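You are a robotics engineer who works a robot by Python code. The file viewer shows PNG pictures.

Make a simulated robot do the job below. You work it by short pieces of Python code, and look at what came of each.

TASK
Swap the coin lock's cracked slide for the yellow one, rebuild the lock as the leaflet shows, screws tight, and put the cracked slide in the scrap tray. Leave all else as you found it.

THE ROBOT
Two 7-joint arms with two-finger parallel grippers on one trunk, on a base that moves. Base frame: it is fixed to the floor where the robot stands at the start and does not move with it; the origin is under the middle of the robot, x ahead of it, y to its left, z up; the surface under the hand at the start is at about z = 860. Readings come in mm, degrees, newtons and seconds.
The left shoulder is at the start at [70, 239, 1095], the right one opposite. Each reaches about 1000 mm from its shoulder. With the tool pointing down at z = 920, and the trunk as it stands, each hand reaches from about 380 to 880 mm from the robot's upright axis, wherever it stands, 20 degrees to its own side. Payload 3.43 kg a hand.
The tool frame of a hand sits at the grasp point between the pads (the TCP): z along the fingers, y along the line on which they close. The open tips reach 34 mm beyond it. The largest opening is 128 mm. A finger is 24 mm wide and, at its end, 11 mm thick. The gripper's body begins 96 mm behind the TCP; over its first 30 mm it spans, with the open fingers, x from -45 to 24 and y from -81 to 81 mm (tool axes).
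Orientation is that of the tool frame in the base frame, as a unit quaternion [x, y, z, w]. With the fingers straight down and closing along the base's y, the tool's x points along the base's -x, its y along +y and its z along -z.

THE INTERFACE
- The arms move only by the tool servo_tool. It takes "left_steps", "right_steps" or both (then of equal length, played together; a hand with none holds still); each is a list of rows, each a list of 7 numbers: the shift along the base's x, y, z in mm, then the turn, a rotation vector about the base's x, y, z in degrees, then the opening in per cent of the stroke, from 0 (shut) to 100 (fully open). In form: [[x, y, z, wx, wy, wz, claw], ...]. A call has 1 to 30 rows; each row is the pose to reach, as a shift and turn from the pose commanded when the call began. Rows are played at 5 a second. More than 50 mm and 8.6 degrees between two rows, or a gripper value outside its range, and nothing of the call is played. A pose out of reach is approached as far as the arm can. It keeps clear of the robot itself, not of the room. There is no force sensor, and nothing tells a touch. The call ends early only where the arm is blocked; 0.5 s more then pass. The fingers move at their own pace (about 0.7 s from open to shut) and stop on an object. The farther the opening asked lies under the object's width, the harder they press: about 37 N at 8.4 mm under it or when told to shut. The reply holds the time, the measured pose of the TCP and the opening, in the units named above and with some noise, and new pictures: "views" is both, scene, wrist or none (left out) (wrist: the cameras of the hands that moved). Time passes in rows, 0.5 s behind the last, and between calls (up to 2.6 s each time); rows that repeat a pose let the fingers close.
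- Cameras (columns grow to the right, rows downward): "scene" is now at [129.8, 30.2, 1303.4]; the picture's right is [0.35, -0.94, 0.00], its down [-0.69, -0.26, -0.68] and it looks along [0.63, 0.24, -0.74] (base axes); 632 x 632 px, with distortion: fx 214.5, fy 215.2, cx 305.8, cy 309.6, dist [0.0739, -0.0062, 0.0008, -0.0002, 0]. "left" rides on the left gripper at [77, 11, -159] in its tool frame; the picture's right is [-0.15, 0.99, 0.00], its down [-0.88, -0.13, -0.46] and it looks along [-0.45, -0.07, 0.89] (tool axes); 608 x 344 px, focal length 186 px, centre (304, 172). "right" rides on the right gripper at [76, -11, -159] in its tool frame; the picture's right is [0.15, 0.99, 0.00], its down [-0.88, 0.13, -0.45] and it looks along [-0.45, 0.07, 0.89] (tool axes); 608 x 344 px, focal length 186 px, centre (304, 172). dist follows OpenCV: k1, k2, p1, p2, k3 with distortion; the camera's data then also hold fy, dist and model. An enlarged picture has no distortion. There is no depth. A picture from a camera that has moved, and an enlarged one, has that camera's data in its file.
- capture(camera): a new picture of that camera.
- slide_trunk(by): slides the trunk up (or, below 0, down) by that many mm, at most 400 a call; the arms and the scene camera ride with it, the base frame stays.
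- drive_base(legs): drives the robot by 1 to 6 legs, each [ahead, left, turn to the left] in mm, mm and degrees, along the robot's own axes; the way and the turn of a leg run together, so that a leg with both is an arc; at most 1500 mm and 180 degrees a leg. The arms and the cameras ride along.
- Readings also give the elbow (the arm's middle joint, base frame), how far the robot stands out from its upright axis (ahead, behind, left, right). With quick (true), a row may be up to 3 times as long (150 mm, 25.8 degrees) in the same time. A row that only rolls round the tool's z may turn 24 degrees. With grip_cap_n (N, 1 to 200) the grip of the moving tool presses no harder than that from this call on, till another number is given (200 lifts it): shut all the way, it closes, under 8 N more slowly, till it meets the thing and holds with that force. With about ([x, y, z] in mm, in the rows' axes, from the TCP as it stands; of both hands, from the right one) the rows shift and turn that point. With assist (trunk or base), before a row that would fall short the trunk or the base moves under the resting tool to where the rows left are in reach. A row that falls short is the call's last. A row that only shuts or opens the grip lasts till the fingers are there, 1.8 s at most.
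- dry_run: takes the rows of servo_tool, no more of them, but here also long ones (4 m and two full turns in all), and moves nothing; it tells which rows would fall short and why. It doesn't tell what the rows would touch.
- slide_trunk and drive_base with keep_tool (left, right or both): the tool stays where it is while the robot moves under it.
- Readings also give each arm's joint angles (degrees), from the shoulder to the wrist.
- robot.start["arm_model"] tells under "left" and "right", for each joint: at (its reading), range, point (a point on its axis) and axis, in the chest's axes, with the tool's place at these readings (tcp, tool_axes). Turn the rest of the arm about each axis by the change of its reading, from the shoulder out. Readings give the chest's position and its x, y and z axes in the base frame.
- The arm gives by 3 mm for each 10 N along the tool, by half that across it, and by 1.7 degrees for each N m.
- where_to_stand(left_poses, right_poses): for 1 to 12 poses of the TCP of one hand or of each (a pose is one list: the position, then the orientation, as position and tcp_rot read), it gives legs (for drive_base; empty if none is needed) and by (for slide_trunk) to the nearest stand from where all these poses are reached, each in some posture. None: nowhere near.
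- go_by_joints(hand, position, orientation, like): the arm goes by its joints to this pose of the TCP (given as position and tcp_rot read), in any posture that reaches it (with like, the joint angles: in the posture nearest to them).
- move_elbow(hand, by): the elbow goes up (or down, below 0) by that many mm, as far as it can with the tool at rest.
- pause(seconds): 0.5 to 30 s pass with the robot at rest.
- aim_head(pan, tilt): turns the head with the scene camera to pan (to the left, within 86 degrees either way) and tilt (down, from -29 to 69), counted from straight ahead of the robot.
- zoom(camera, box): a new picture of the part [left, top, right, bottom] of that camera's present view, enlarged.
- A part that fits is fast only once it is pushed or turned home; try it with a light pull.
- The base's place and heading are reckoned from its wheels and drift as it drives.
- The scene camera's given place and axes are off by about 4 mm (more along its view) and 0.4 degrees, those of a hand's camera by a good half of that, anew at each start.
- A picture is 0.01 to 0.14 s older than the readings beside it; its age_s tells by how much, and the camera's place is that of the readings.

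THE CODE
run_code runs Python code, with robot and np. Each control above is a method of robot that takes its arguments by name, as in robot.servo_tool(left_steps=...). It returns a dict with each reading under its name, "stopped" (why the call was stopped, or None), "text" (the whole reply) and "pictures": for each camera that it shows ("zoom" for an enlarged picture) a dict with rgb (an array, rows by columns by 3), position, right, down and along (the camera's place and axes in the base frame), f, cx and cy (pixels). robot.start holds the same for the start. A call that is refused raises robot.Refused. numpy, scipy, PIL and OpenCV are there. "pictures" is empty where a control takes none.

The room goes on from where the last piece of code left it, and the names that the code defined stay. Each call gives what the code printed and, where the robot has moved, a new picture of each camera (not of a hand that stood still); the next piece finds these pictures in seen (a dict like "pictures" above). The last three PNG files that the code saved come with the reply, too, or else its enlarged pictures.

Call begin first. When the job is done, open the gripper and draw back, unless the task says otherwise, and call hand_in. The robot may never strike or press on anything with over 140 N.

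Request:
begin()

```text
The code runs in /workdir/runs/start0.
time_s: 0.0
left_position: [451.1, 431.4, 1147.2]
left_tcp_rot: [0.0, 1.0, -0.002, -0.001]
left_width: 128.0
left_joint angles: [133.4, 66.8, -97.5, 107.1, 117.2, -115.3, 45.3]
left_elbow: [218.2, 621.6, 1229.1]
right_position: [441.3, -15.4, 1155.0]
right_tcp_rot: [0.0, 1.0, -0.001, 0.0]
right_width: 127.9
right_joint angles: [107.7, 14.2, -61.7, 105.0, -62.6, 115.1, -78.6]
right_elbow: [468.5, -317.0, 1237.1]
trunk travel left (down, up): [-575.0, 365.0]
robot x, y, heading: [0.2, -0.0, -0.1]
stands out: [547.0, 299.0, 698.0, 387.0]
chest position: [3.7, 1.9, 1094.0]
chest axes: [[1.0, 0.0, -0.0035], [0.0, 1.0, -0.0016], [0.0035, 0.0016, 1.0]]
head pan, tilt: [20.5, 47.2]
at 0 s; pictures: scene, right, left
```

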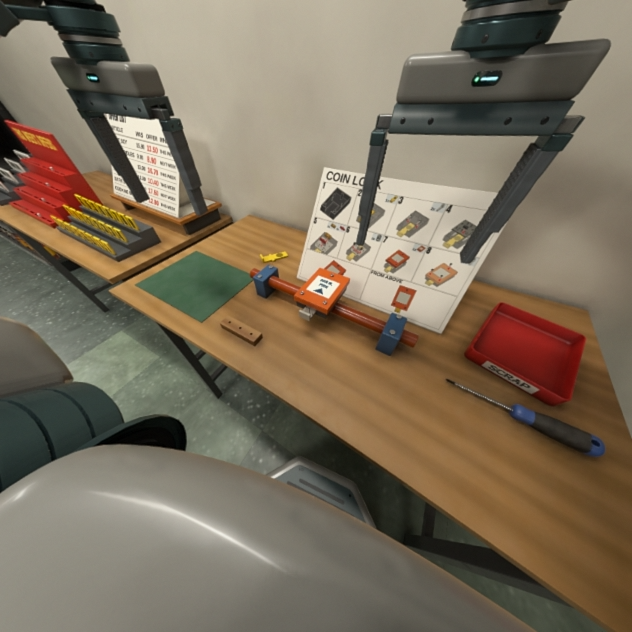

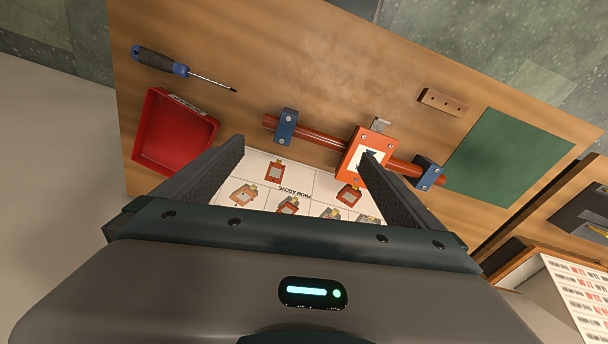

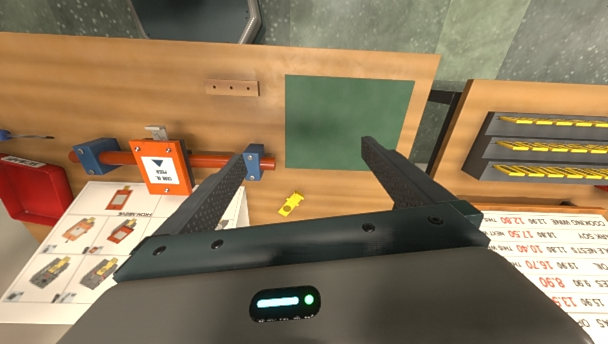

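```python
import cv2, json
from PIL import Image
print(robot.start.keys())
print(robot.start['arm_model'])
r=robot.zoom(camera='scene', box=[290,150,510,370])
print(r['pictures']['zoom']['rgb'].shape, {k:v for k,v in r['pictures']['zoom'].items() if k!='rgb'})
r=robot.zoom(camera='scene', box=[240,230,380,370])
print(r['text'])
```

```text
dict_keys(['stopped', 'text', 'time_s', 'left_position', 'left_tcp_rot', 'left_width', 'left_joint angles', 'left_elbow', 'right_position', 'right_tcp_rot', 'right_width', 'right_joint angles', 'right_elbow', 'trunk travel left (down, up)', 'robot x, y, heading', 'stands out', 'chest position', 'chest axes', 'head pan, tilt', 'pictures', 'arm_model'])
{'left': {'at': [133.37, 66.83, -97.47, 107.09, 117.16, -115.3, 45.33], 'range': [[-66.0, 170.0], [-23.0, 147.0], [-147.0, 147.0], [2.0, 144.0], [-164.0, 164.0], [-115.0, 115.0], [-172.0, 172.0]], 'point': [[66.2, 161.5, 0.9], [66.2, 237.7, 1.0], [102.8, 355.8, 36.0], [212.7, 618.6, 135.2], [297.0, 574.2, 195.1], [442.0, 426.8, 293.5], [442.3, 427.0, 238.5]], 'axis': [[0.0, -1.0, -0.0016], [-0.6893, -0.0012, 0.7245], [-0.285, -0.9189, -0.2726], [0.5968, 0.0525, -0.8007], [-0.6332, 0.6437, -0.4298], [-0.7109, -0.7033, -0.0059], [-0.0061, -0.0023, 1.0]], 'slides': [False, False, False, False, False, False, False], 'tcp': [443.4, 427.4, 57.5], 'tool_axes': [[-1.0, -0.0003, -0.0061], [-0.0003, 1.0, 0.0023], [0.0061, 0.0023, -1.0]]}, 'right': {'at': [107.71, 14.21, -61.67, 104.99, -62.64, 115.07, -78.65], 'range': [[-66.0, 170.0], [-23.0, 147.0], [-147.0, 147.0], [2.0, 144.0], [-164.0, 164.0], [-115.0, 115.0], [-172.0, 172.0]], 'point': [[66.2, -165.1, 0.3], [66.2, -241.2, 0.2], [184.7, -272.8, 38.5], [463.3, -318.7, 144.7], [473.4, -223.7, 204.2], [432.0, -20.7, 301.4], [432.3, -20.6, 246.4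]], 'axis': [[0.0, -1.0, -0.0016], [0.3075, 0.0015, -0.9516], [0.9225, -0.2459, 0.2977], [-0.3815, -0.4614, 0.801], [-0.181, 0.887, 0.4247], [-0.9804, -0.1969, -0.0066], [0.0062, 0.0024, -1.0]], 'slides': [False, False, False, False, False, False, False], 'tcp': [433.4, -20.1, 65.4], 'tool_axes': [[-1.0, -0.0001, -0.0062], [-0.0001, 1.0, 0.0024], [0.0062, 0.0024, -1.0]]}}
(632, 632, 3) {'position': array([ 129.8,   30.2, 1303.4]), 'right': array([ 3.504e-01, -9.366e-01,  3.000e-04]), 'down': array([-0.6895, -0.2581, -0.6767]), 'along': array([ 0.6339,  0.2369, -0.7362]), 'f': 634.9, 'cx': 53.5, 'cy': 454.9, 'age_s': 0.034}
4.55 times; it has an f, cx and cy of its own
at 0 s; pictures: 002_zoom.png, 003_zoom.png
```

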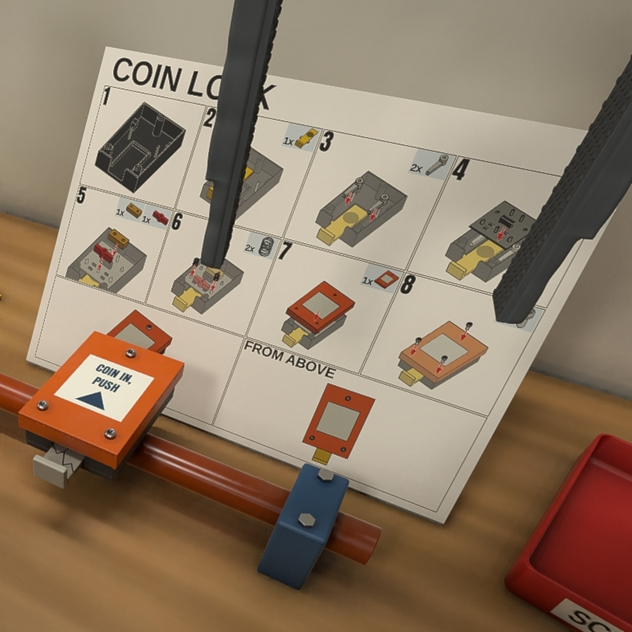

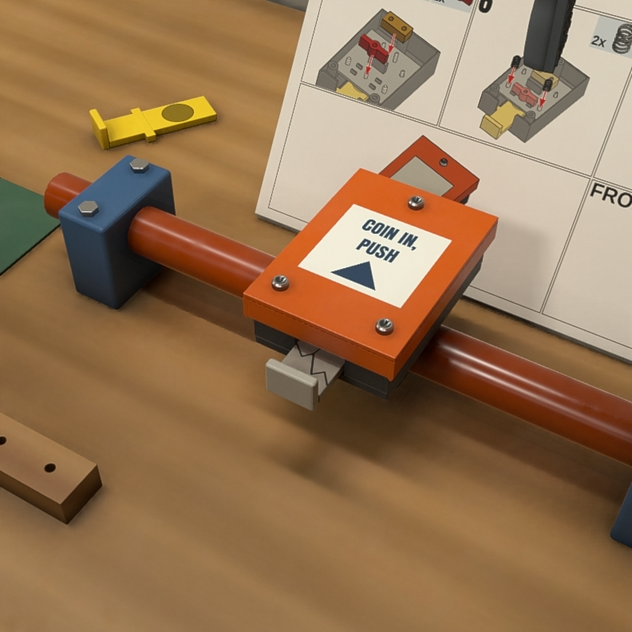

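```python
from scipy.spatial.transform import Rotation as R
np.set_printoptions(precision=2, suppress=True)
S=dict(robot.start)
def ray(p,u,v):
    if 'dist' in p and p['dist'] is not None:
        K=np.array([[p['f'],0,p['cx']],[0,p.get('fy',p['f']),p['cy']],[0,0,1]])
        x,y=cv2.undistortPoints(np.array([[[u,v]]],float),K,np.array(p['dist'],float))[0,0]
    else:
        x=(u-p['cx'])/p['f']; y=(v-p['cy'])/p['f']
    d=np.array(p['along'])+x*np.array(p['right'])+y*np.array(p['down'])
    return np.array(p['position'],float), d/np.linalg.norm(d)
def onz(p,u,v,z):
    o,d=ray(p,u,v); return o+d*(z-o[2])/d[2]
def tri(obs):
    A=np.zeros((3,3));b=np.zeros(3);rs=[]
    for p,u,v in obs:
        o,d=ray(p,u,v);M=np.eye(3)-np.outer(d,d);A+=M;b+=M@o;rs.append((o,M))
    X=np.linalg.solve(A,b)
    return X,[round(float(np.linalg.norm(M@(X-o))),2) for o,M in rs]
def proj(p,X):
    d=np.array(X,float)-p['position']
    z=d@p['along'];x=d@p['right']/z;y=d@p['down']/z
    if 'dist' in p and p['dist'] is not None:
        K=np.array([[p['f'],0,p['cx']],[0,p.get('fy',p['f']),p['cy']],[0,0,1]])
        return cv2.projectPoints(np.array([[x,y,1.]]),np.zeros(3),np.zeros(3),K,np.array(p['dist'],float))[0][0,0]
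    return np.array([p['cx']+p['f']*x,p['cy']+p['f']*y])
P0=robot.start['pictures']
print({k:v for k,v in P0['scene'].items() if k!='rgb'})
sc=P0['scene']
for n,(u,v) in dict(yellow=(274,257),mat1=(136,285),mat2=(203,322),mat3=(254,278),mat4=(196,251),block=(241,333),sdtip=(446,380),sdend=(603,450),tray1=(466,357),tray2=(562,406),leafL=(297,281),leafR=(443,334),tabl=(110,291),tabfar=(245,214),tabf2=(590,310)).items():
    print(n,onz(sc,u,v,860))
print(tri([(sc,330,275),(P0['right'],355,180),(P0['left'],167,187)]))
print(tri([(sc,274,257),(P0['left'],291,204)]))
```

```text
{'position': array([ 129.8,   30.2, 1303.4]), 'right': array([ 0.35, -0.94,  0.  ]), 'down': array([-0.69, -0.26, -0.68]), 'along': array([ 0.63,  0.24, -0.74]), 'f': 214.5, 'cx': 305.8, 'cy': 309.6, 'fy': 215.2, 'dist': array([ 0.07, -0.01,  0.  , -0.  ,  0.  ]), 'model': 'radial', 'age_s': 0.034}
yellow [711.37 369.67 860.  ]
mat1 [426.99 684.79 860.  ]
mat2 [375.82 410.19 860.  ]
mat3 [582.29 377.66 860.  ]
mat4 [641.99 647.67 860.  ]
block [378.84 298.58 860.  ]
sdtip [ 427.51 -173.31  860.  ]
sdend [ 391.46 -391.67  860.  ]
tray1 [ 502.99 -217.29  860.  ]
tray2 [ 451.54 -361.7   860.  ]
leafL [617.58 242.53 860.  ]
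leafR [ 554.4  -174.46  860.  ]
tabl [382.04 727.54 860.  ]
tabfar [971.48 643.48 860.  ]
tabf2 [ 766.79 -510.17  860.  ]
(array([543.94, 116.68, 967.22]), [6.39, 5.99, 3.28])
(array([688.94, 356.43, 877.3 ]), [0.17, 0.17])
at 0 s; pictures: none, as the robot has not moved
```

```python
import os
def upd(r):
    for k,v in r.items():
        if k not in ('pictures','text'): S[k]=v
    if r.get('stopped'): print('STOPPED:',r['stopped'])
    return r
def pos(h): return np.array(S[h+'_position'],float)
def rot(h): return R.from_quat(S[h+'_tcp_rot'])
G={'left':100.,'right':100.}
def rows_to(h,p=None,q=None,g=None,step=40,ang=7.5,hold=0):
    d=np.zeros(3) if p is None else np.array(p,float)-pos(h)
    w=np.zeros(3) if q is None else (q*rot(h).inv()).as_rotvec(degrees=True)
    n=max(1,int(np.ceil(max(np.linalg.norm(d)/step,np.linalg.norm(w)/ang))))
    gg=G[h] if g is None else g
    rows=[[*(d*(i+1)/n),*(w*(i+1)/n),gg] for i in range(n)]
    rows+= [rows[-1]]*hold
    return [[float(x) for x in r] for r in rows]
def play(h,rows,**kw):
    r=upd(robot.servo_tool(**{h+'_steps':[[float(x) for x in r] for r in rows]},**kw))
    G[h]=rows[-1][6]
    return r
def goto(h,p=None,q=None,g=None,step=40,ang=7.5,hold=0,verbose=True,**kw):
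    for it in range(6):
        rows=rows_to(h,p,q,g,step,ang,hold)
        r=play(h,rows[:30],**kw)
        if len(rows)<=30 or r.get('stopped'): break
    if verbose: st(h)
    return r
def st(h):
    m=rot(h).as_matrix()
    print(h,'t',S['time_s'],'p',pos(h),'x',m[:,0].round(3).tolist(),'z',m[:,2].round(3).tolist(),'w',S[h+'_width'],'J',S[h+'_joint angles'])
def save(name,rgb): Image.fromarray(np.asarray(rgb).astype(np.uint8)).save(name)
def zoom(cam,box):
    return robot.zoom(camera=cam,box=[int(round(b)) for b in box])['pictures']['zoom']
def cap(cam): return robot.capture(camera=cam)['pictures'][cam]
r=goto('right',[400,-260,1155])
print(r['text'])
z1=zoom('scene',[300,160,410,270]); z2=zoom('scene',[390,170,500,280]); z3=zoom('scene',[290,210,400,320])
```

```text
right t 2.8 p [ 398.6 -262.7 1157.7] x [-1.0, 0.0, 0.002] z [-0.002, -0.002, -1.0] w 127.9 J [127.3, 52.8, -82.9, 120.8, -50.2, 108.0, -104.0]
time_s: 2.8
left_position: [450.8, 430.9, 1147.7]
left_tcp_rot: [0.0, 1.0, -0.002, -0.001]
left_width: 128.0
left_joint angles: [133.3, 66.9, -97.5, 106.9, 117.1, -115.3, 45.1]
left_elbow: [217.3, 621.9, 1227.7]
right_position: [398.6, -262.7, 1157.7]
right_tcp_rot: [0.0, 1.0, -0.001, -0.001]
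right_width: 127.9
right_joint angles: [127.3, 52.8, -82.9, 120.8, -50.2, 108.0, -104.0]
right_elbow: [292.5, -565.3, 1267.9]
right joints allow a turn about the tool's z of: [300.0, -70.0]
trunk travel left (down, up): [-575.0, 365.0]
robot x, y, heading: [0.2, -0.0, -0.1]
stands out: [510.0, 299.0, 697.0, 633.0]
chest position: [2.8, 0.1, 1093.1]
chest axes: [[1.0, 0.0, -0.0029], [0.0, 1.0, -0.0004], [0.0029, 0.0004, 1.0]]
head pan, tilt: [20.5, 47.2]
at 3 s; pictures: scene, right, 005_zoom.png, 006_zoom.png, 007_zoom.png
```

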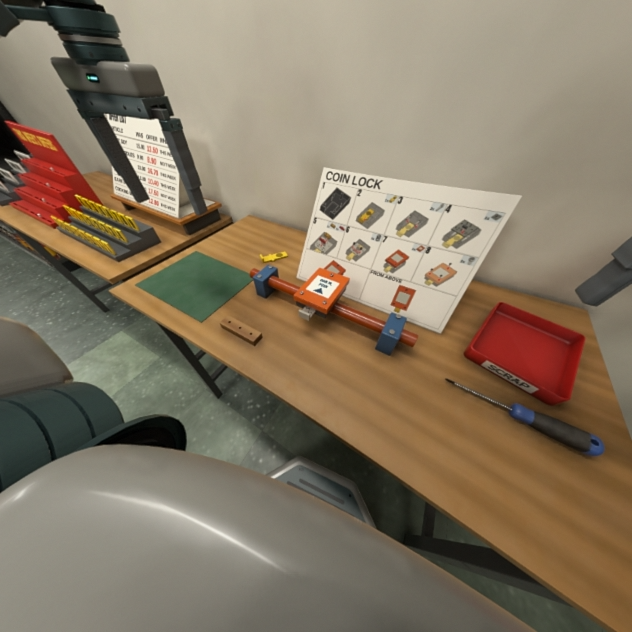

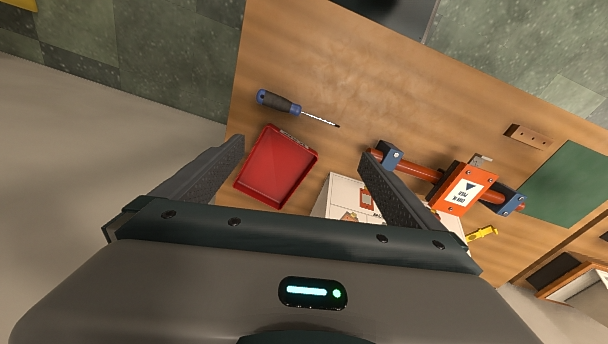

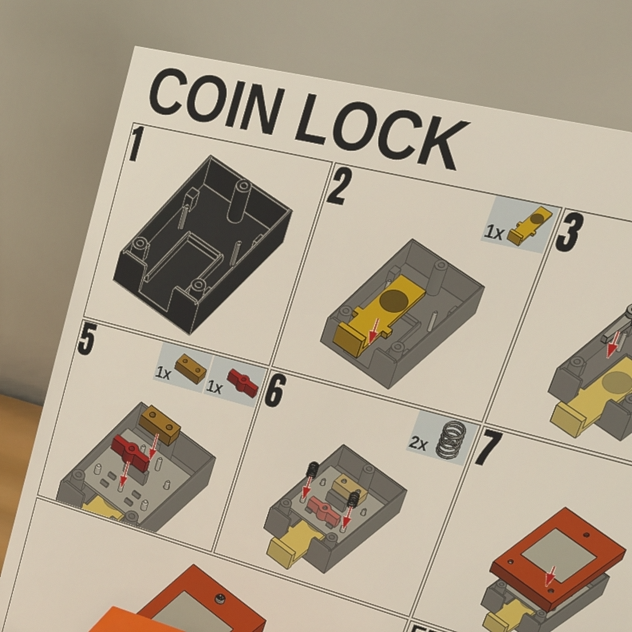

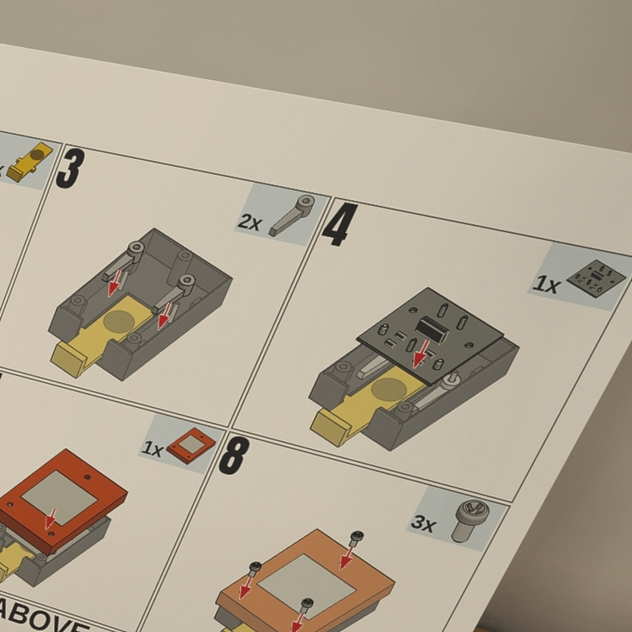

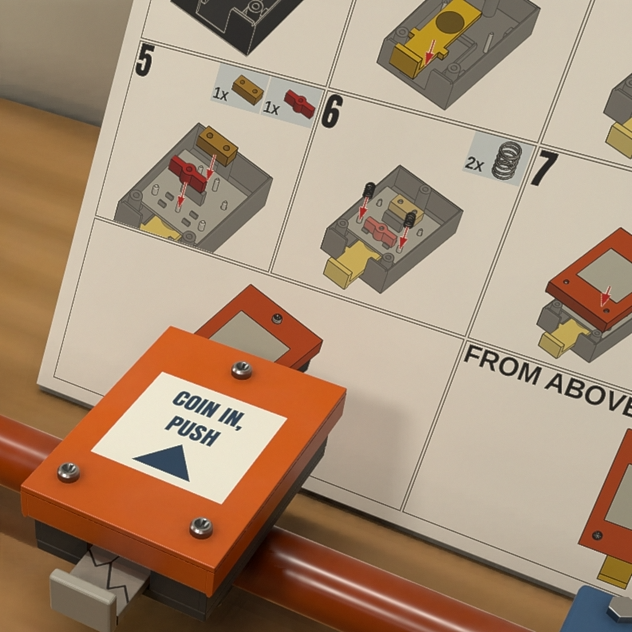

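```python
L=[]
for i in range(8):
    r=upd(robot.pause(seconds=0.5)); L.append(list(r['right_position'])+list(r['left_position'])+list(r['right_tcp_rot'])+[r['right_width']])
print(np.array(L).std(0)); print(L[0])
for i in range(3):
    p=cap('right'); print({k:(np.array(v).tolist()) for k,v in p.items() if k!='rgb'})
sc=seen['scene']
# leaflet plane guess
A=onz(sc,297,281,860);B=onz(sc,443,334,860)
u=(B-A)/np.linalg.norm(B-A); print(u,np.linalg.norm(B-A))
for t in (10,15,20,25,30):
    n0=np.cross([0,0,1],u); up=np.cos(np.radians(t))*np.array([0,0,1])+np.sin(np.radians(t))*n0
    n=np.cross(u,up)
    out=[]
    for (a,b) in ((324,167),(522,195)):
        o,d=ray(sc,a,b); out.append(o+d*((A-o)@n)/(d@n))
    print(t,out,np.linalg.norm(out[0]-out[1]))
for uv in ((200,345),(400,484),(560,590),(620,400),(632,440)): print(uv,onz(sc,*uv,860))
```

```text
[0. 0. 0. 0. 0. 0. 0. 0. 0. 0. 0.]
[398.6, -262.7, 1157.7, 450.8, 431.0, 1147.6, 0.0, 1.0, -0.001, -0.001, 127.9]
{'position': [321.6, -273.3, 1316.7], 'right': [-0.1471, 0.9891, -0.0015], 'down': [0.8815, 0.1318, 0.4535], 'along': [0.4487, 0.0654, -0.8913], 'f': 185.6, 'cx': 304.0, 'cy': 172.0, 'age_s': 0.032}
{'position': [321.6, -273.3, 1316.7], 'right': [-0.1471, 0.9891, -0.0015], 'down': [0.8815, 0.1318, 0.4535], 'along': [0.4487, 0.0654, -0.8913], 'f': 185.6, 'cx': 304.0, 'cy': 172.0, 'age_s': 0.032}
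{'position': [321.6, -273.3, 1316.7], 'right': [-0.1471, 0.9891, -0.0015], 'down': [0.8815, 0.1318, 0.4535], 'along': [0.4487, 0.0654, -0.8913], 'f': 185.6, 'cx': 304.0, 'cy': 172.0, 'age_s': 0.032}
[-0.15 -0.99  0.  ] 422.06710383300975
10 [array([ 662.47,  185.84, 1159.25]), array([ 609.06, -160.15, 1156.37])] 350.1017576058073
15 [array([ 689.45,  193.79, 1151.96]), array([ 633.08, -169.6 , 1149.01])] 367.74644590321356
20 [array([ 716.34,  201.71, 1144.69]), array([ 657.02, -179.02, 1141.68])] 385.3333910641191
25 [array([ 743.57,  209.73, 1137.33]), array([ 681.23, -188.54, 1134.26])] 403.13288180166103
30 [array([ 771.57,  217.98, 1129.77]), array([ 706.09, -198.32, 1126.65])] 421.4284706869328
(200, 345) [314.78 369.68 860.  ]
(400, 484) [217.56 -94.97 860.  ]
(560, 590) [ 191.62 -273.5   860.  ]
(620, 400) [ 503.18 -458.45  860.  ]
(632, 440) [ 426.55 -440.33  860.  ]
at 7 s; pictures: scene
```

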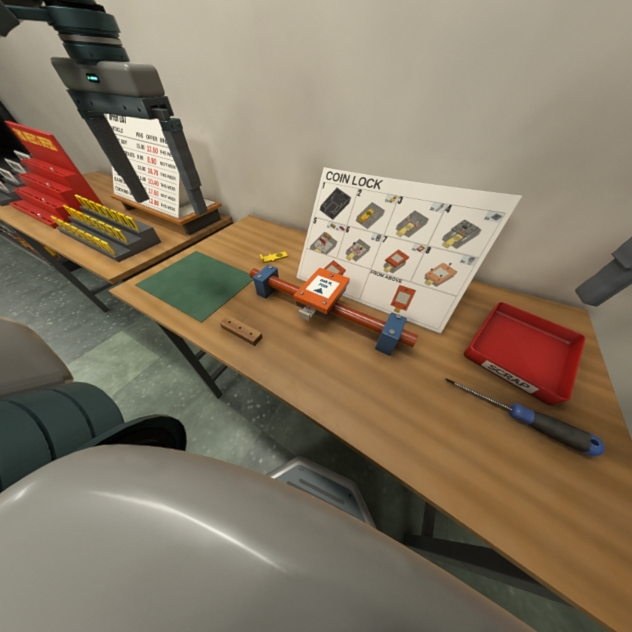

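```python
YAW=-8.6
Q0=R.from_quat([0,1,0,0])
def Rz(a): return R.from_euler('z',a,degrees=True)
def Ry(a): return R.from_euler('y',a,degrees=True)
def Rx(a): return R.from_euler('x',a,degrees=True)
def dry(h,p,q):
    d=np.array(p,float)-pos(h); w=(q*rot(h).inv()).as_rotvec(degrees=True)
    r=robot.dry_run(**{h+'_steps':[[*map(float,d),*map(float,w),G[h]]]}); return r['text']
q=Rz(YAW)*Ry(-45)*Q0
print(q.as_matrix())
print(dry('right',[600,20,1150],q))
r=goto('right',[600,20,1150],q)
```

```text
[[-0.7   0.15  0.7 ]
 [ 0.11  0.99 -0.11]
 [-0.71  0.   -0.71]]
every row is in reach
right t 9.7 p [ 599.8   19.9 1149.3] x [-0.7, 0.106, -0.707] z [0.698, -0.109, -0.708] w 127.9 J [126.4, 11.6, -95.3, 107.7, -99.4, 91.9, -76.9]
at 10 s; pictures: scene, right
```

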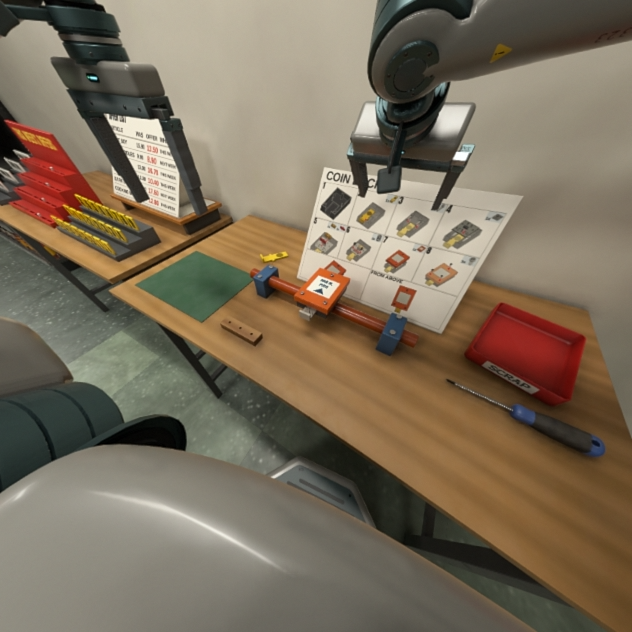

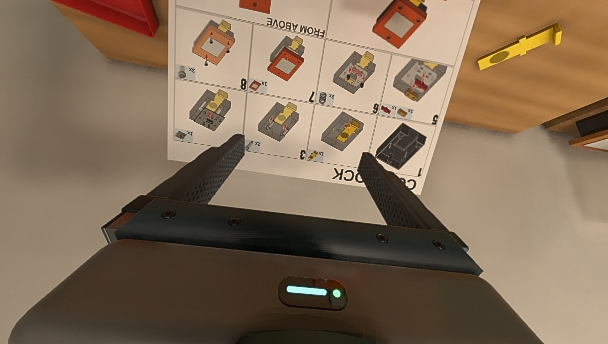

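```python
def zc(cam,u,v,s,asp=344/608):
    W,H=(632,632) if cam=='scene' else (608,344)
    if cam=='scene': asp=1
    w=s;h=s*asp
    l=min(max(0,u-w/2),W-w);t=min(max(0,v-h/2),H-h)
    return zoom(cam,[l,t,l+w,t+h])
cs=[(400,145),(342,130),(277,120),(208,110),(418,82),(352,75),(285,62),(212,47)]
ims=[]
for c in cs:
    z=zoom('right',[c[0]-42,c[1]-36,c[0]+42,c[1]+36]); ims.append(z['rgb'][::-1,::-1]); 
print([i.shape for i in ims])
save('a.png',np.vstack([np.hstack(ims[0:2]),np.hstack(ims[2:4])]))
save('b.png',np.vstack([np.hstack(ims[4:6]),np.hstack(ims[6:8])]))
```

```text
[(344, 608, 3), (344, 608, 3), (344, 608, 3), (344, 608, 3), (344, 608, 3), (344, 608, 3), (344, 608, 3), (344, 608, 3)]
at 10 s; pictures: a.png, b.png
```

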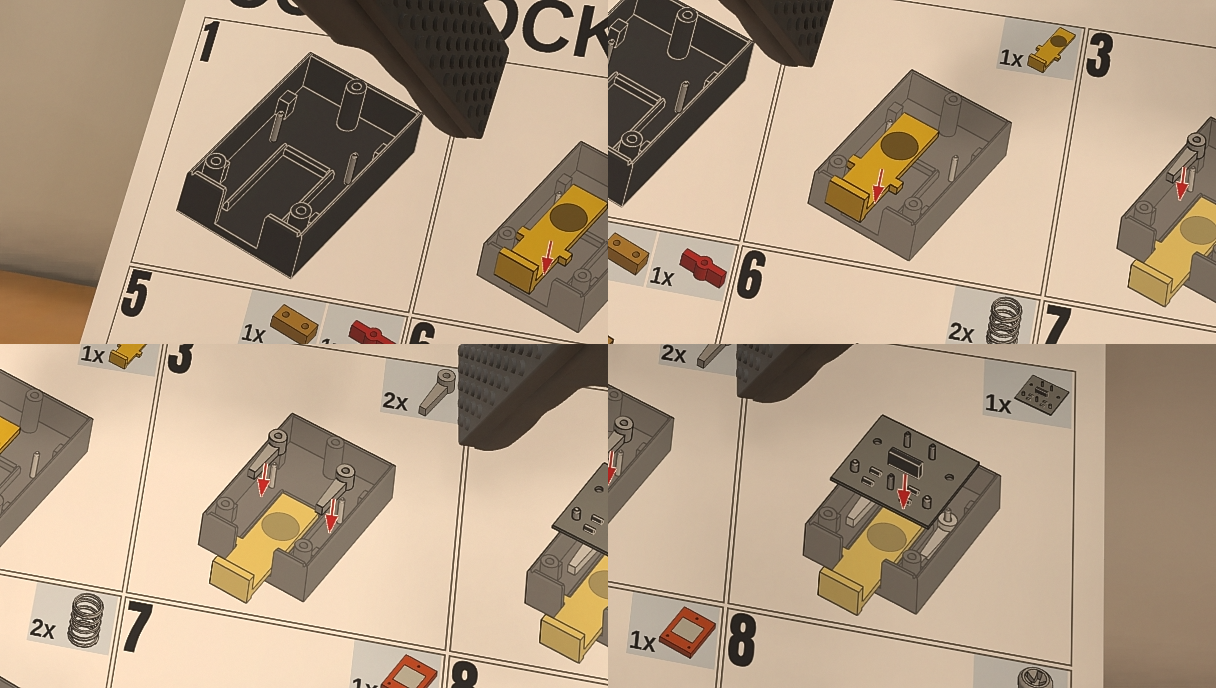

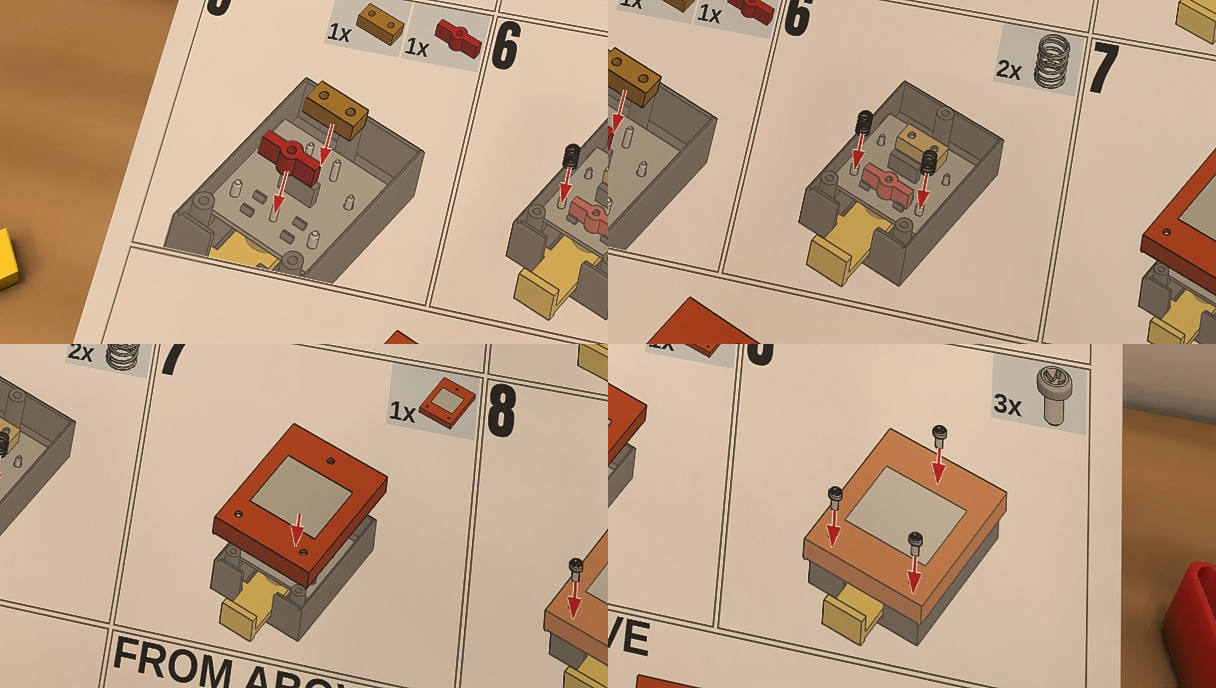

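```python
QD=Rz(YAW)*Q0
r=goto('right',[520,100,1080],QD)
pr=cap('right')
print(proj(pr,[500,110,955]))
zs=zc('scene',322,292,105)
u,v=proj(pr,[500,110,955]); zr=zc('right',u,v,200)
```

```text
right t 11.5 p [ 519.4   99.3 1079.8] x [-0.989, 0.15, -0.004] z [0.004, 0.004, -1.0] w 127.9 J [113.7, 3.7, -85.9, 87.8, -66.9, 95.7, -85.3]
[310.67 118.3 ]
at 12 s; pictures: scene, right, 034_zoom.png, 035_zoom.png
```

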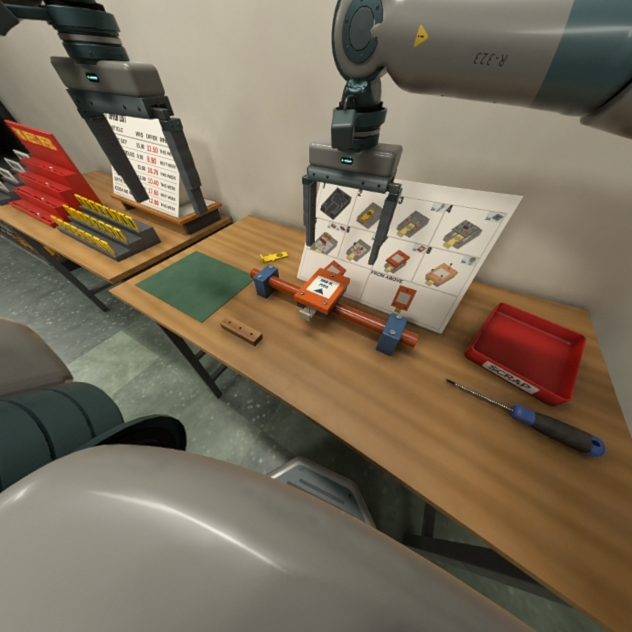

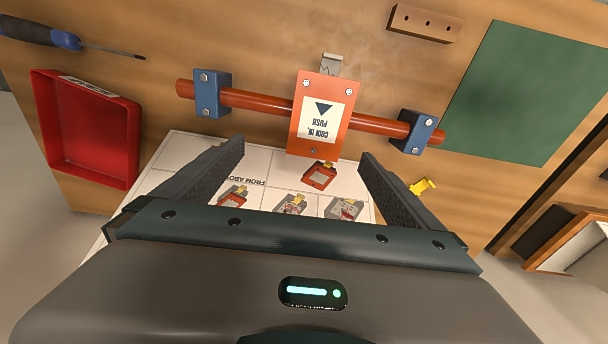

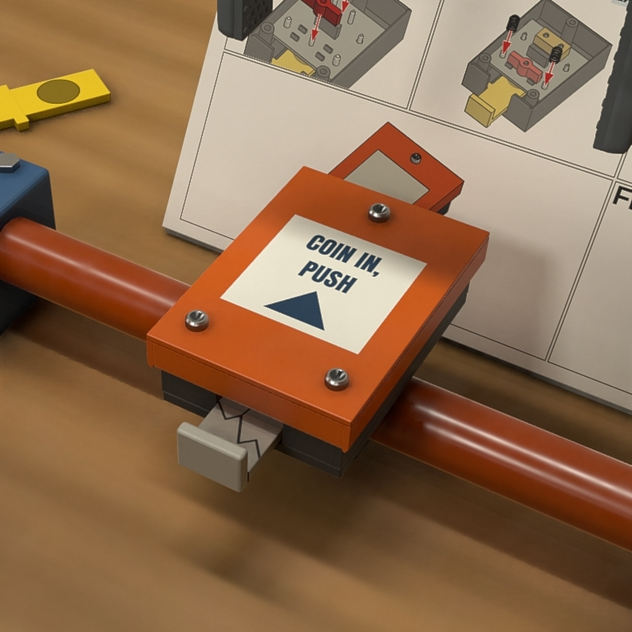

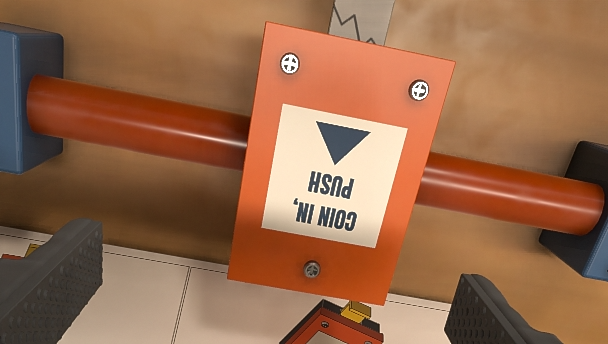

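```python
pts={'sR':((336,377),(290,63)),'sL':((196,318),(419,90)),'sB':((379,211),(312,269)),
'cFR':((350,425),(266,22)),'cFL':((147,338),(456,62)),'cBR':((490,232),(227,278)),'cBL':((304,166),(385,305))}
for k,(a,b) in pts.items(): print(k,tri([(zs,*a),(zr,*b)]))
```

```text
sR (array([451.14, 104.52, 971.41]), [1.41, 1.41])
sL (array([461.87, 161.4 , 971.5 ]), [2.03, 2.03])
sB (array([543.4 , 115.36, 974.5 ]), [1.08, 1.08])
cFR (array([435.67,  94.36, 965.92]), [1.34, 1.34])
cFL (array([451.19, 177.32, 965.54]), [1.62, 1.62])
cBR (array([549.12,  71.94, 971.95]), [0.33, 0.33])
cBL (array([564.56, 153.73, 971.78]), [0.97, 0.97])
at 12 s; pictures: none, as the robot has not moved
```

```python
import time, pickle
def settle(t=0.5): return upd(robot.pause(seconds=t))
def base_cam(cam):
    return cap(cam)
def look(cam,X,mm=None,px=None,p=None):
    p=p or cap(cam)
    u,v=proj(p,X)
    dist=(np.array(X)-p['position'])@p['along']
    if px is None: px=max(mm*p['f']/dist, (632 if cam=='scene' else 608)/8)
    z=zc(cam,u,v,px)
    z['cam']=cam
    if cam!='scene': z['tcp']=pos(cam); z['q']=rot(cam)
    return z
LC=np.array([500,127,968.])
CAL={'right':[],'left':[]}
def calpose(h,yaw,tx,ty,dz,off=(0,0)):
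    q=Rz(yaw)*Rx(tx)*Ry(ty)*Q0
    # label placed at tool coords (30+off0, off1, dz)
    p=LC-q.apply([25+off[0],off[1],dz])
    return p,q
t0=time.time()
for a in [(-10,0,0,65),(-10,0,0,120),(-50,0,0,65),(-90,0,0,65),(-50,0,-20,75),(-10,0,-25,75),(-10,20,0,85),(-10,-20,0,85),(-10,0,15,75),(30,0,0,65)]:
    p,q=calpose('right',*a)
    r=goto('right',p,q,verbose=False); settle()
    z=look('right',LC,mm=190); CAL['right'].append(z)
    print(a,pos('right')-p,np.round((rot('right')*q.inv()).as_rotvec(degrees=True),2),S['right_joint angles'])
print(time.time()-t0)
save('a.png',np.vstack([np.hstack([CAL['right'][i]['rgb'],CAL['right'][i+1]['rgb']]) for i in range(0,10,2)]))
```

```text
(-10, 0, 0, 65) [1.08 1.64 2.6 ] [0.14 0.33 0.24] [110.6, 0.8, -88.9, 86.8, -69.4, 92.2, -83.6]
(-10, 0, 0, 120) [ 0.48  1.04 -3.6 ] [-0.26 -0.32 -0.21] [114.3, 0.1, -86.2, 82.8, -66.8, 96.5, -85.0]
(-50, 0, 0, 65) [ 0.03 -2.35 -0.1 ] [0.25 0.26 0.2 ] [114.5, 3.4, -93.4, 90.9, -65.5, 87.6, -43.8]
(-90, 0, 0, 65) [-0.7  0.9  1.6] [-0.32 -0.    0.16] [120.5, 3.0, -99.6, 93.8, -60.0, 81.6, -4.2]
(-50, 0, -20, 75) [-0.71  0.35  0.37] [ 0.12 -0.15 -0.08] [122.8, -8.0, -98.3, 89.3, -69.1, 94.6, -37.4]
(-10, 0, -25, 75) [ 1.7   0.63 -0.74] [ 0.06  0.05 -0.33] [122.2, -2.7, -94.7, 104.3, -82.9, 87.3, -64.3]
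(-10, 20, 0, 85) [ 0.23 -0.33 -1.27] [-0.1   0.1   0.23] [109.0, 15.5, -85.6, 103.5, -73.4, 74.9, -80.5]
(-10, -20, 0, 85) [ 0.63 -0.79  1.83] [ 0.32 -0.39  0.05] [117.2, -15.4, -99.7, 64.3, -60.7, 106.5, -93.7]
(-10, 0, 15, 75) [-1.1  -1.34  1.03] [-0.04  0.35 -0.18] [109.1, 0.1, -91.9, 73.5, -56.0, 95.0, -95.0]
(30, 0, 0, 65) [0.25 1.8  0.  ] [-0.08 -0.14  0.13] [111.3, -1.6, -89.7, 84.8, -69.1, 91.5, -123.4]
27.37753462791443
at 32 s; pictures: scene, right, a.png
```

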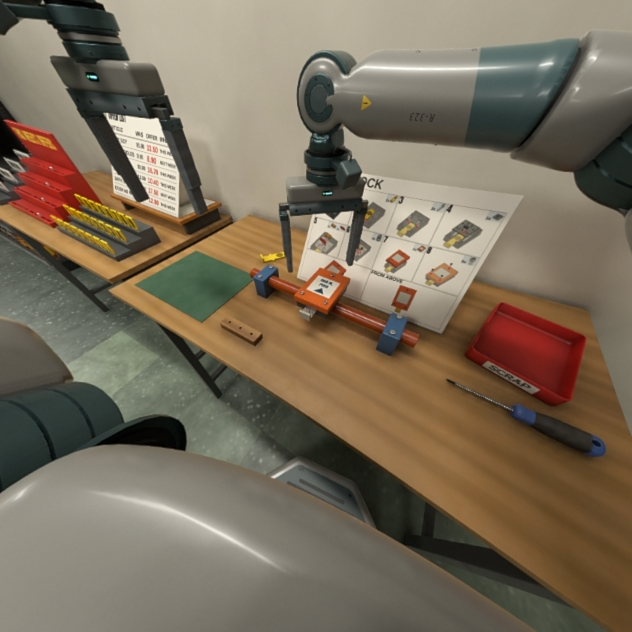

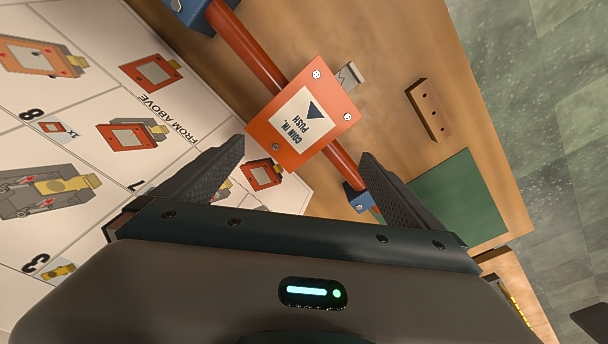

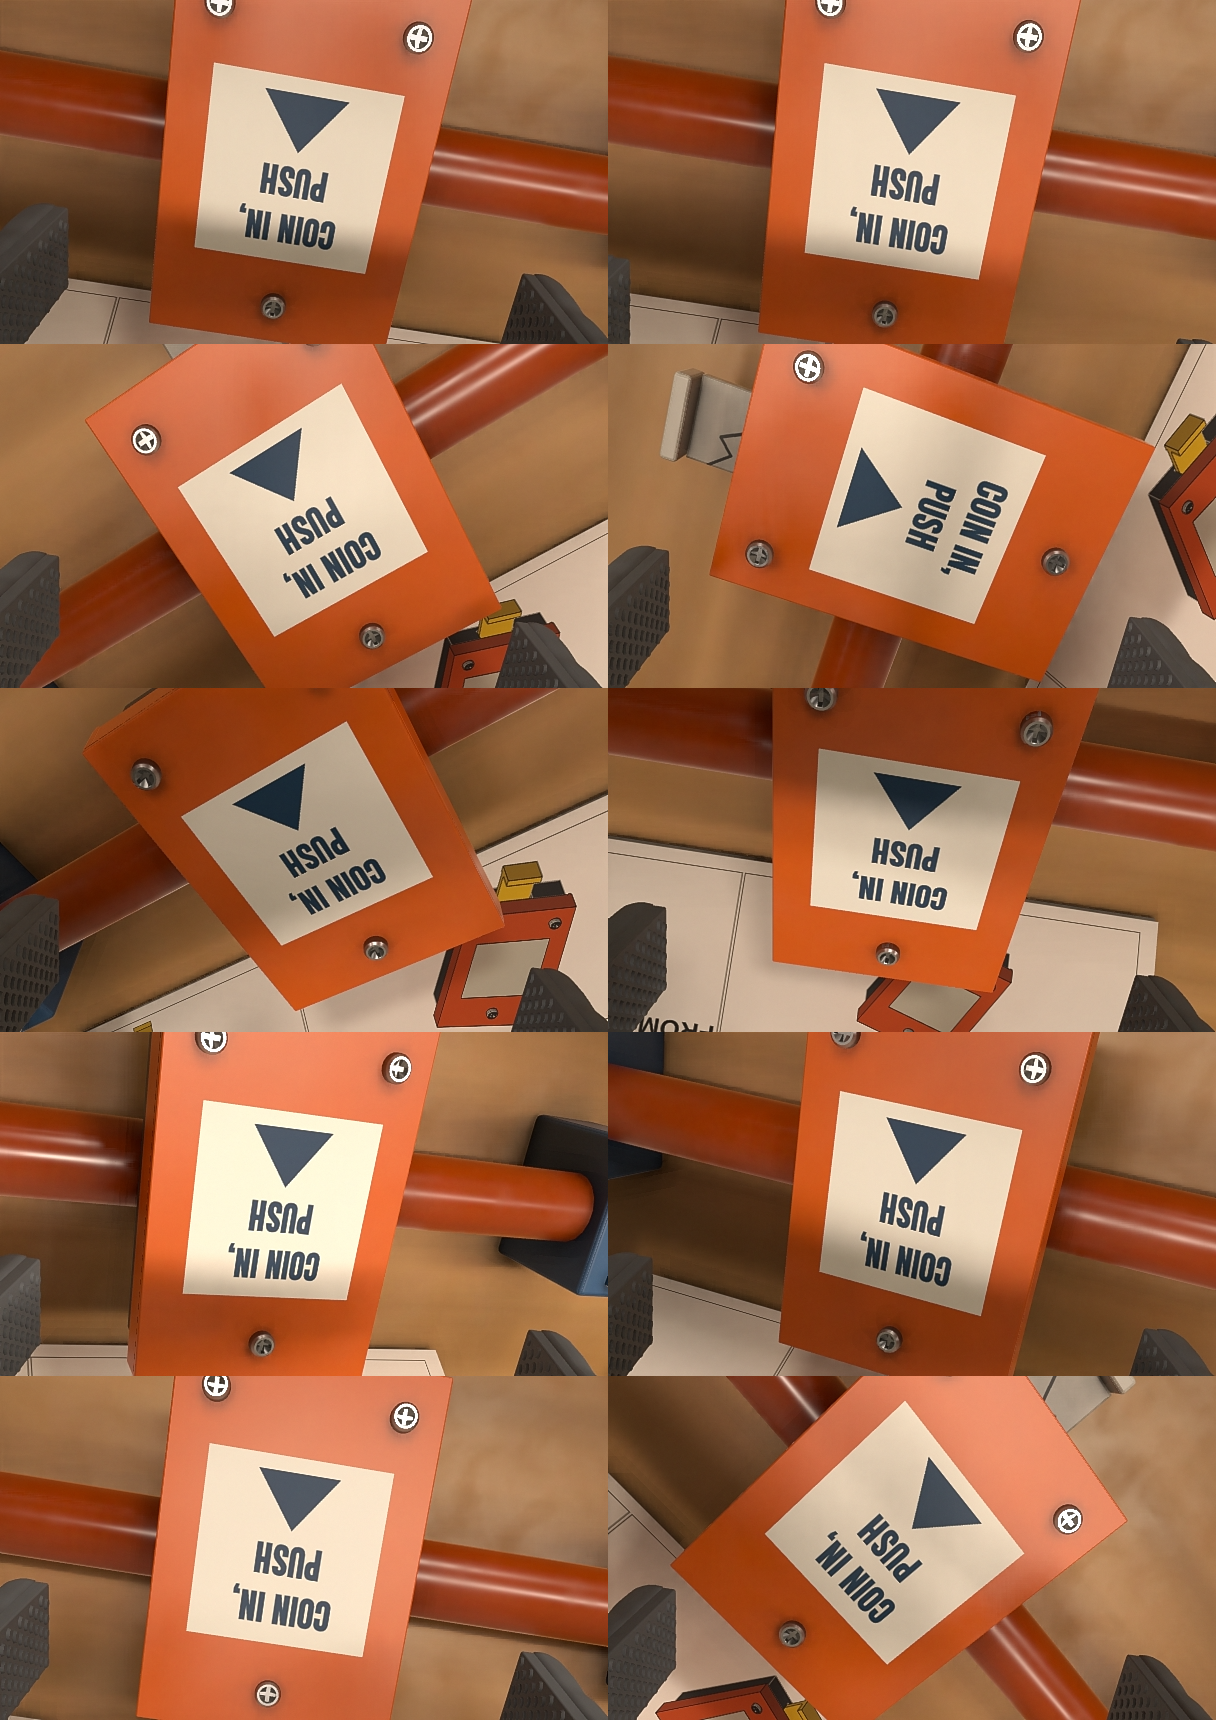

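```python
from scipy.optimize import least_squares
from scipy import ndimage as ndi
def label_corners(z):
    im=z['rgb'].astype(float)
    ratio=im[...,1]/(im[...,0]+1)
    m=(ratio>0.72)
    lab,n=ndi.label(m)
    u,v=proj(z,LC); 
    # biggest comp near centre
    sub=lab[int(v)-30:int(v)+30,int(u)-30:int(u)+30]; k=np.bincount(sub[sub>0]).argmax()
    mm=ndi.binary_fill_holes(lab==k).astype(np.uint8)
    c=max(cv2.findContours(mm,cv2.RETR_EXTERNAL,cv2.CHAIN_APPROX_NONE)[0],key=len)
    ap=cv2.approxPolyDP(c,8,True)[:,0].astype(float)
    assert len(ap)==4,len(ap)
    lines=[]
    ch=im[...,1]+im[...,2]
    for i in range(4):
        a,b=ap[i],ap[(i+1)%4]; t=(b-a)/np.linalg.norm(b-a); nn=np.array([-t[1],t[0]])
        P=[]
        for s in np.linspace(0.08,0.92,50):
            c0=a+(b-a)*s; ss=np.linspace(-4,4,41); xy=c0[None]+ss[:,None]*nn
            val=ndi.map_coordinates(ch,[xy[:,1],xy[:,0]],order=1)
            g=np.abs(np.gradient(val)); g=np.maximum(g-0.3*g.max(),0)
            P.append(c0+nn*(g@ss)/g.sum())
        P=np.array(P); m0=P.mean(0); vv=np.linalg.svd(P-m0)[2][1]
        lines.append([*vv,-vv@m0])
    C=[]
    for i in range(4):
        x=np.cross(lines[i-1],lines[i]); C.append(x[:2]/x[2])
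    C=np.array(C)+0.5   # pixel centres at +0.5
    W=np.array([onz(z,*c,968) for c in C]); d=W-W.mean(0)
    return C[np.argsort(np.arctan2(d[:,1],d[:,0]))]
for z in CAL['right']: z['C']=label_corners(z)
def applycal(z,x):
    M=np.array([z['right'],z['down'],z['along']]).T
    M2=M@R.from_rotvec(x[3:6],degrees=True).as_matrix()
    o=dict(z); o['position']=np.array(z['position'])+M@x[:3]; o['right'],o['down'],o['along']=M2.T
    return o
def solve(Z,free=True):
    def res(x):
        Pn=x[6:].reshape(4,3); r=[]
        for z in Z:
            zz=applycal(z,x[:6])
            for P,c in zip(Pn,z['C']):
                r+=list((proj(zz,P)-c)*np.linalg.norm(P-zz['position'])/zz['f'])
        return np.r_[r,x[:3]/2*0.3,x[3:6]/0.25*0.3] if free else np.r_[r,x[:6]*100]
    x0=np.r_[np.zeros(6),np.array([onz(Z[0],*c,968) for c in Z[0]['C']]).ravel()]
    s=least_squares(res,x0)
    return s
for fr in (False,True):
    s=solve(CAL['right'],fr); print(s.x[:6]); print(s.x[6:].reshape(4,3)); rr=s.fun[:-6].reshape(-1,4,2); print(rr.mean(1).round(2).tolist(), rr.std())
```

```text
[ 0.    0.    0.   -0.01  0.    0.  ]
[[468.11 100.14 956.97]
 [527.44  88.83 956.44]
 [538.87 148.25 956.13]
 [479.39 159.49 956.64]]
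[[0.14, -0.27], [-0.6, -0.64], [-0.21, 0.47], [-0.75, 1.38], [-0.89, 1.09], [-0.03, -0.53], [0.27, -0.84], [1.43, 0.73], [1.26, 2.28], [1.08, 0.02]] 0.894252490906241
[ 2.13  3.96 -3.36  0.24 -0.24 -0.38]
[[469.24 100.07 958.87]
 [529.18  88.92 958.48]
 [540.37 148.89 958.12]
 [480.38 160.03 958.45]]
[[-0.25, -0.53], [-0.62, -0.53], [0.18, -0.3], [-0.1, -0.32], [-0.52, 0.97], [-0.45, -0.08], [0.67, -0.95], [0.42, 0.56], [0.97, 1.54], [-0.27, -0.33]] 0.6399592520372601
at 32 s; pictures: none, as the robot has not moved
```

```python
XC={'right':s.x[:6].copy()}; LP=s.x[6:].reshape(4,3).copy(); LC=LP.mean(0)
def label_offset(z,x):
    # translation of camera that best explains the label picture
    C=label_corners(z); zz=applycal(z,x)
    def res(t):
        o=dict(zz); o['position']=zz['position']+t
        return np.concatenate([proj(o,P)-c for P,c in zip(LP,C)])
    return least_squares(res,np.zeros(3)).x
p,q=calpose('right',-10,0,0,75)
goto('right',p,q)
def rep(tag):
    z=look('right',LC,mm=190); t=label_offset(z,XC['right']); print(tag,'read',pos('right')-p,'vis corr',t,'vis',pos('right')-p+t,'rot',(rot('right')*q.inv()).as_rotvec(degrees=True))
rep('arrive'); settle(); rep('settle'); settle(2); rep('settle2')
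for d in [(0.5,0,0)]*3+[(-0.5,0,0)]*3+[(0,0.5,0)]*3+[(0,-0.5,0)]*3+[(0,0,.5)]*2+[(0,0,-.5)]*2:
    play('right',[[*d,0,0,0,100]]*2); rep(str(d))
for d in [(0,0,40),(0,-40,20),(-40,0,20)]:
    play('right',[[*d,0,0,0,100]]*2);play('right',[[*(-np.array(d)),0,0,0,100]]*3); rep('back from'+str(d))
```

```text
right t 33.8 p [ 528.6  120.4 1032. ] x [-0.985, 0.171, 0.0] z [0.0, 0.0, -1.0] w 127.9 J [114.6, 1.0, -94.5, 86.9, -65.4, 87.5, -85.8]
arrive read [-0.81  0.27 -1.48] vis corr [-0.47  0.66 -0.17] vis [-1.28  0.93 -1.65] rot [0.   0.   0.13]
settle read [-0.81  0.27 -1.28] vis corr [-0.34  0.6  -0.08] vis [-1.15  0.86 -1.37] rot [0.   0.   0.24]
settle2 read [-0.81  0.27 -1.28] vis corr [-0.44  0.61 -0.11] vis [-1.25  0.87 -1.39] rot [0.   0.   0.24]
(0.5, 0, 0) read [-0.61  1.17 -0.68] vis corr [-0.51  0.46  1.1 ] vis [-1.12  1.63  0.42] rot [0.   0.   0.24]
(0.5, 0, 0) read [-0.31  1.07 -0.68] vis corr [-0.48  0.45  1.  ] vis [-0.79  1.51  0.32] rot [0.   0.   0.24]
(0.5, 0, 0) read [ 0.59 -0.03 -1.08] vis corr [ 0.35 -0.53  0.45] vis [ 0.93 -0.56 -0.63] rot [0.   0.   0.24]
(-0.5, 0, 0) read [ 0.09  0.17 -1.18] vis corr [ 0.42 -0.39  0.33] vis [ 0.51 -0.22 -0.85] rot [0.   0.   0.24]
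(-0.5, 0, 0) read [ 0.09  0.17 -1.08] vis corr [ 0.36 -0.41  0.38] vis [ 0.45 -0.25 -0.7 ] rot [0.   0.   0.24]
(-0.5, 0, 0) read [-0.31  0.67 -1.68] vis corr [ 0.05  0.54 -0.3 ] vis [-0.26  1.21 -1.98] rot [0.   0.   0.24]
(0, 0.5, 0) read [-0.41  0.67 -1.58] vis corr [ 0.04  0.49 -0.3 ] vis [-0.37  1.15 -1.88] rot [0.   0.   0.24]
(0, 0.5, 0) read [-0.51  2.27 -2.38] vis corr [ 0.56  0.66 -1.41] vis [ 0.05  2.93 -3.79] rot [0.   0.   0.24]
(0, 0.5, 0) read [-1.01  2.47 -1.88] vis corr [ 0.45 -0.35 -1.06] vis [-0.56  2.12 -2.94] rot [0.   0.   0.24]
(0, -0.5, 0) read [-1.01  2.57 -1.98] vis corr [ 0.52 -0.21 -1.12] vis [-0.49  2.36 -3.1 ] rot [0.   0.   0.24]
(0, -0.5, 0) read [ 0.69 -0.23 -2.48] vis corr [-1.45  0.65 -0.85] vis [-0.76  0.42 -3.33] rot [0.   0.   0.24]
(0, -0.5, 0) read [ 0.29  0.47 -1.18] vis corr [-0.41 -0.42  0.02] vis [-0.12  0.05 -1.16] rot [0.   0.   0.24]
(0, 0, 0.5) read [ 0.19  0.37 -1.08] vis corr [-0.53 -0.53  0.15] vis [-0.34 -0.17 -0.93] rot [0.   0.   0.24]
(0, 0, 0.5) read [ 0.29  0.37 -1.08] vis corr [-0.51 -0.55  0.15] vis [-0.22 -0.18 -0.93] rot [0.   0.   0.24]
(0, 0, -0.5) read [-0.81  0.17 -1.98] vis corr [-0.49 -0.48  0.11] vis [-1.31 -0.32 -1.87] rot [0.   0.   0.24]
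(0, 0, -0.5) read [-0.81  0.17 -1.88] vis corr [-0.21  0.31 -1.49] vis [-1.02  0.48 -3.37] rot [0.   0.   0.24]
back from(0, 0, 40) read [-0.51 -0.53 -2.48] vis corr [-0.73 -0.02 -0.32] vis [-1.24 -0.55 -2.8 ] rot [0.   0.   0.24]
back from(0, -40, 20) read [-2.61 -0.63 -0.28] vis corr [0.16 1.08 0.51] vis [-2.45  0.45  0.23] rot [ 0.11 -0.01  0.24]
back from(-40, 0, 20) read [-4.11  0.77  0.02] vis corr [ 0.25  0.51 -0.41] vis [-3.86  1.27 -0.4 ] rot [-0.11  0.01  0.36]
at 51 s; pictures: scene, right, 138_zoom.png, 142_zoom.png, 146_zoom.png
```

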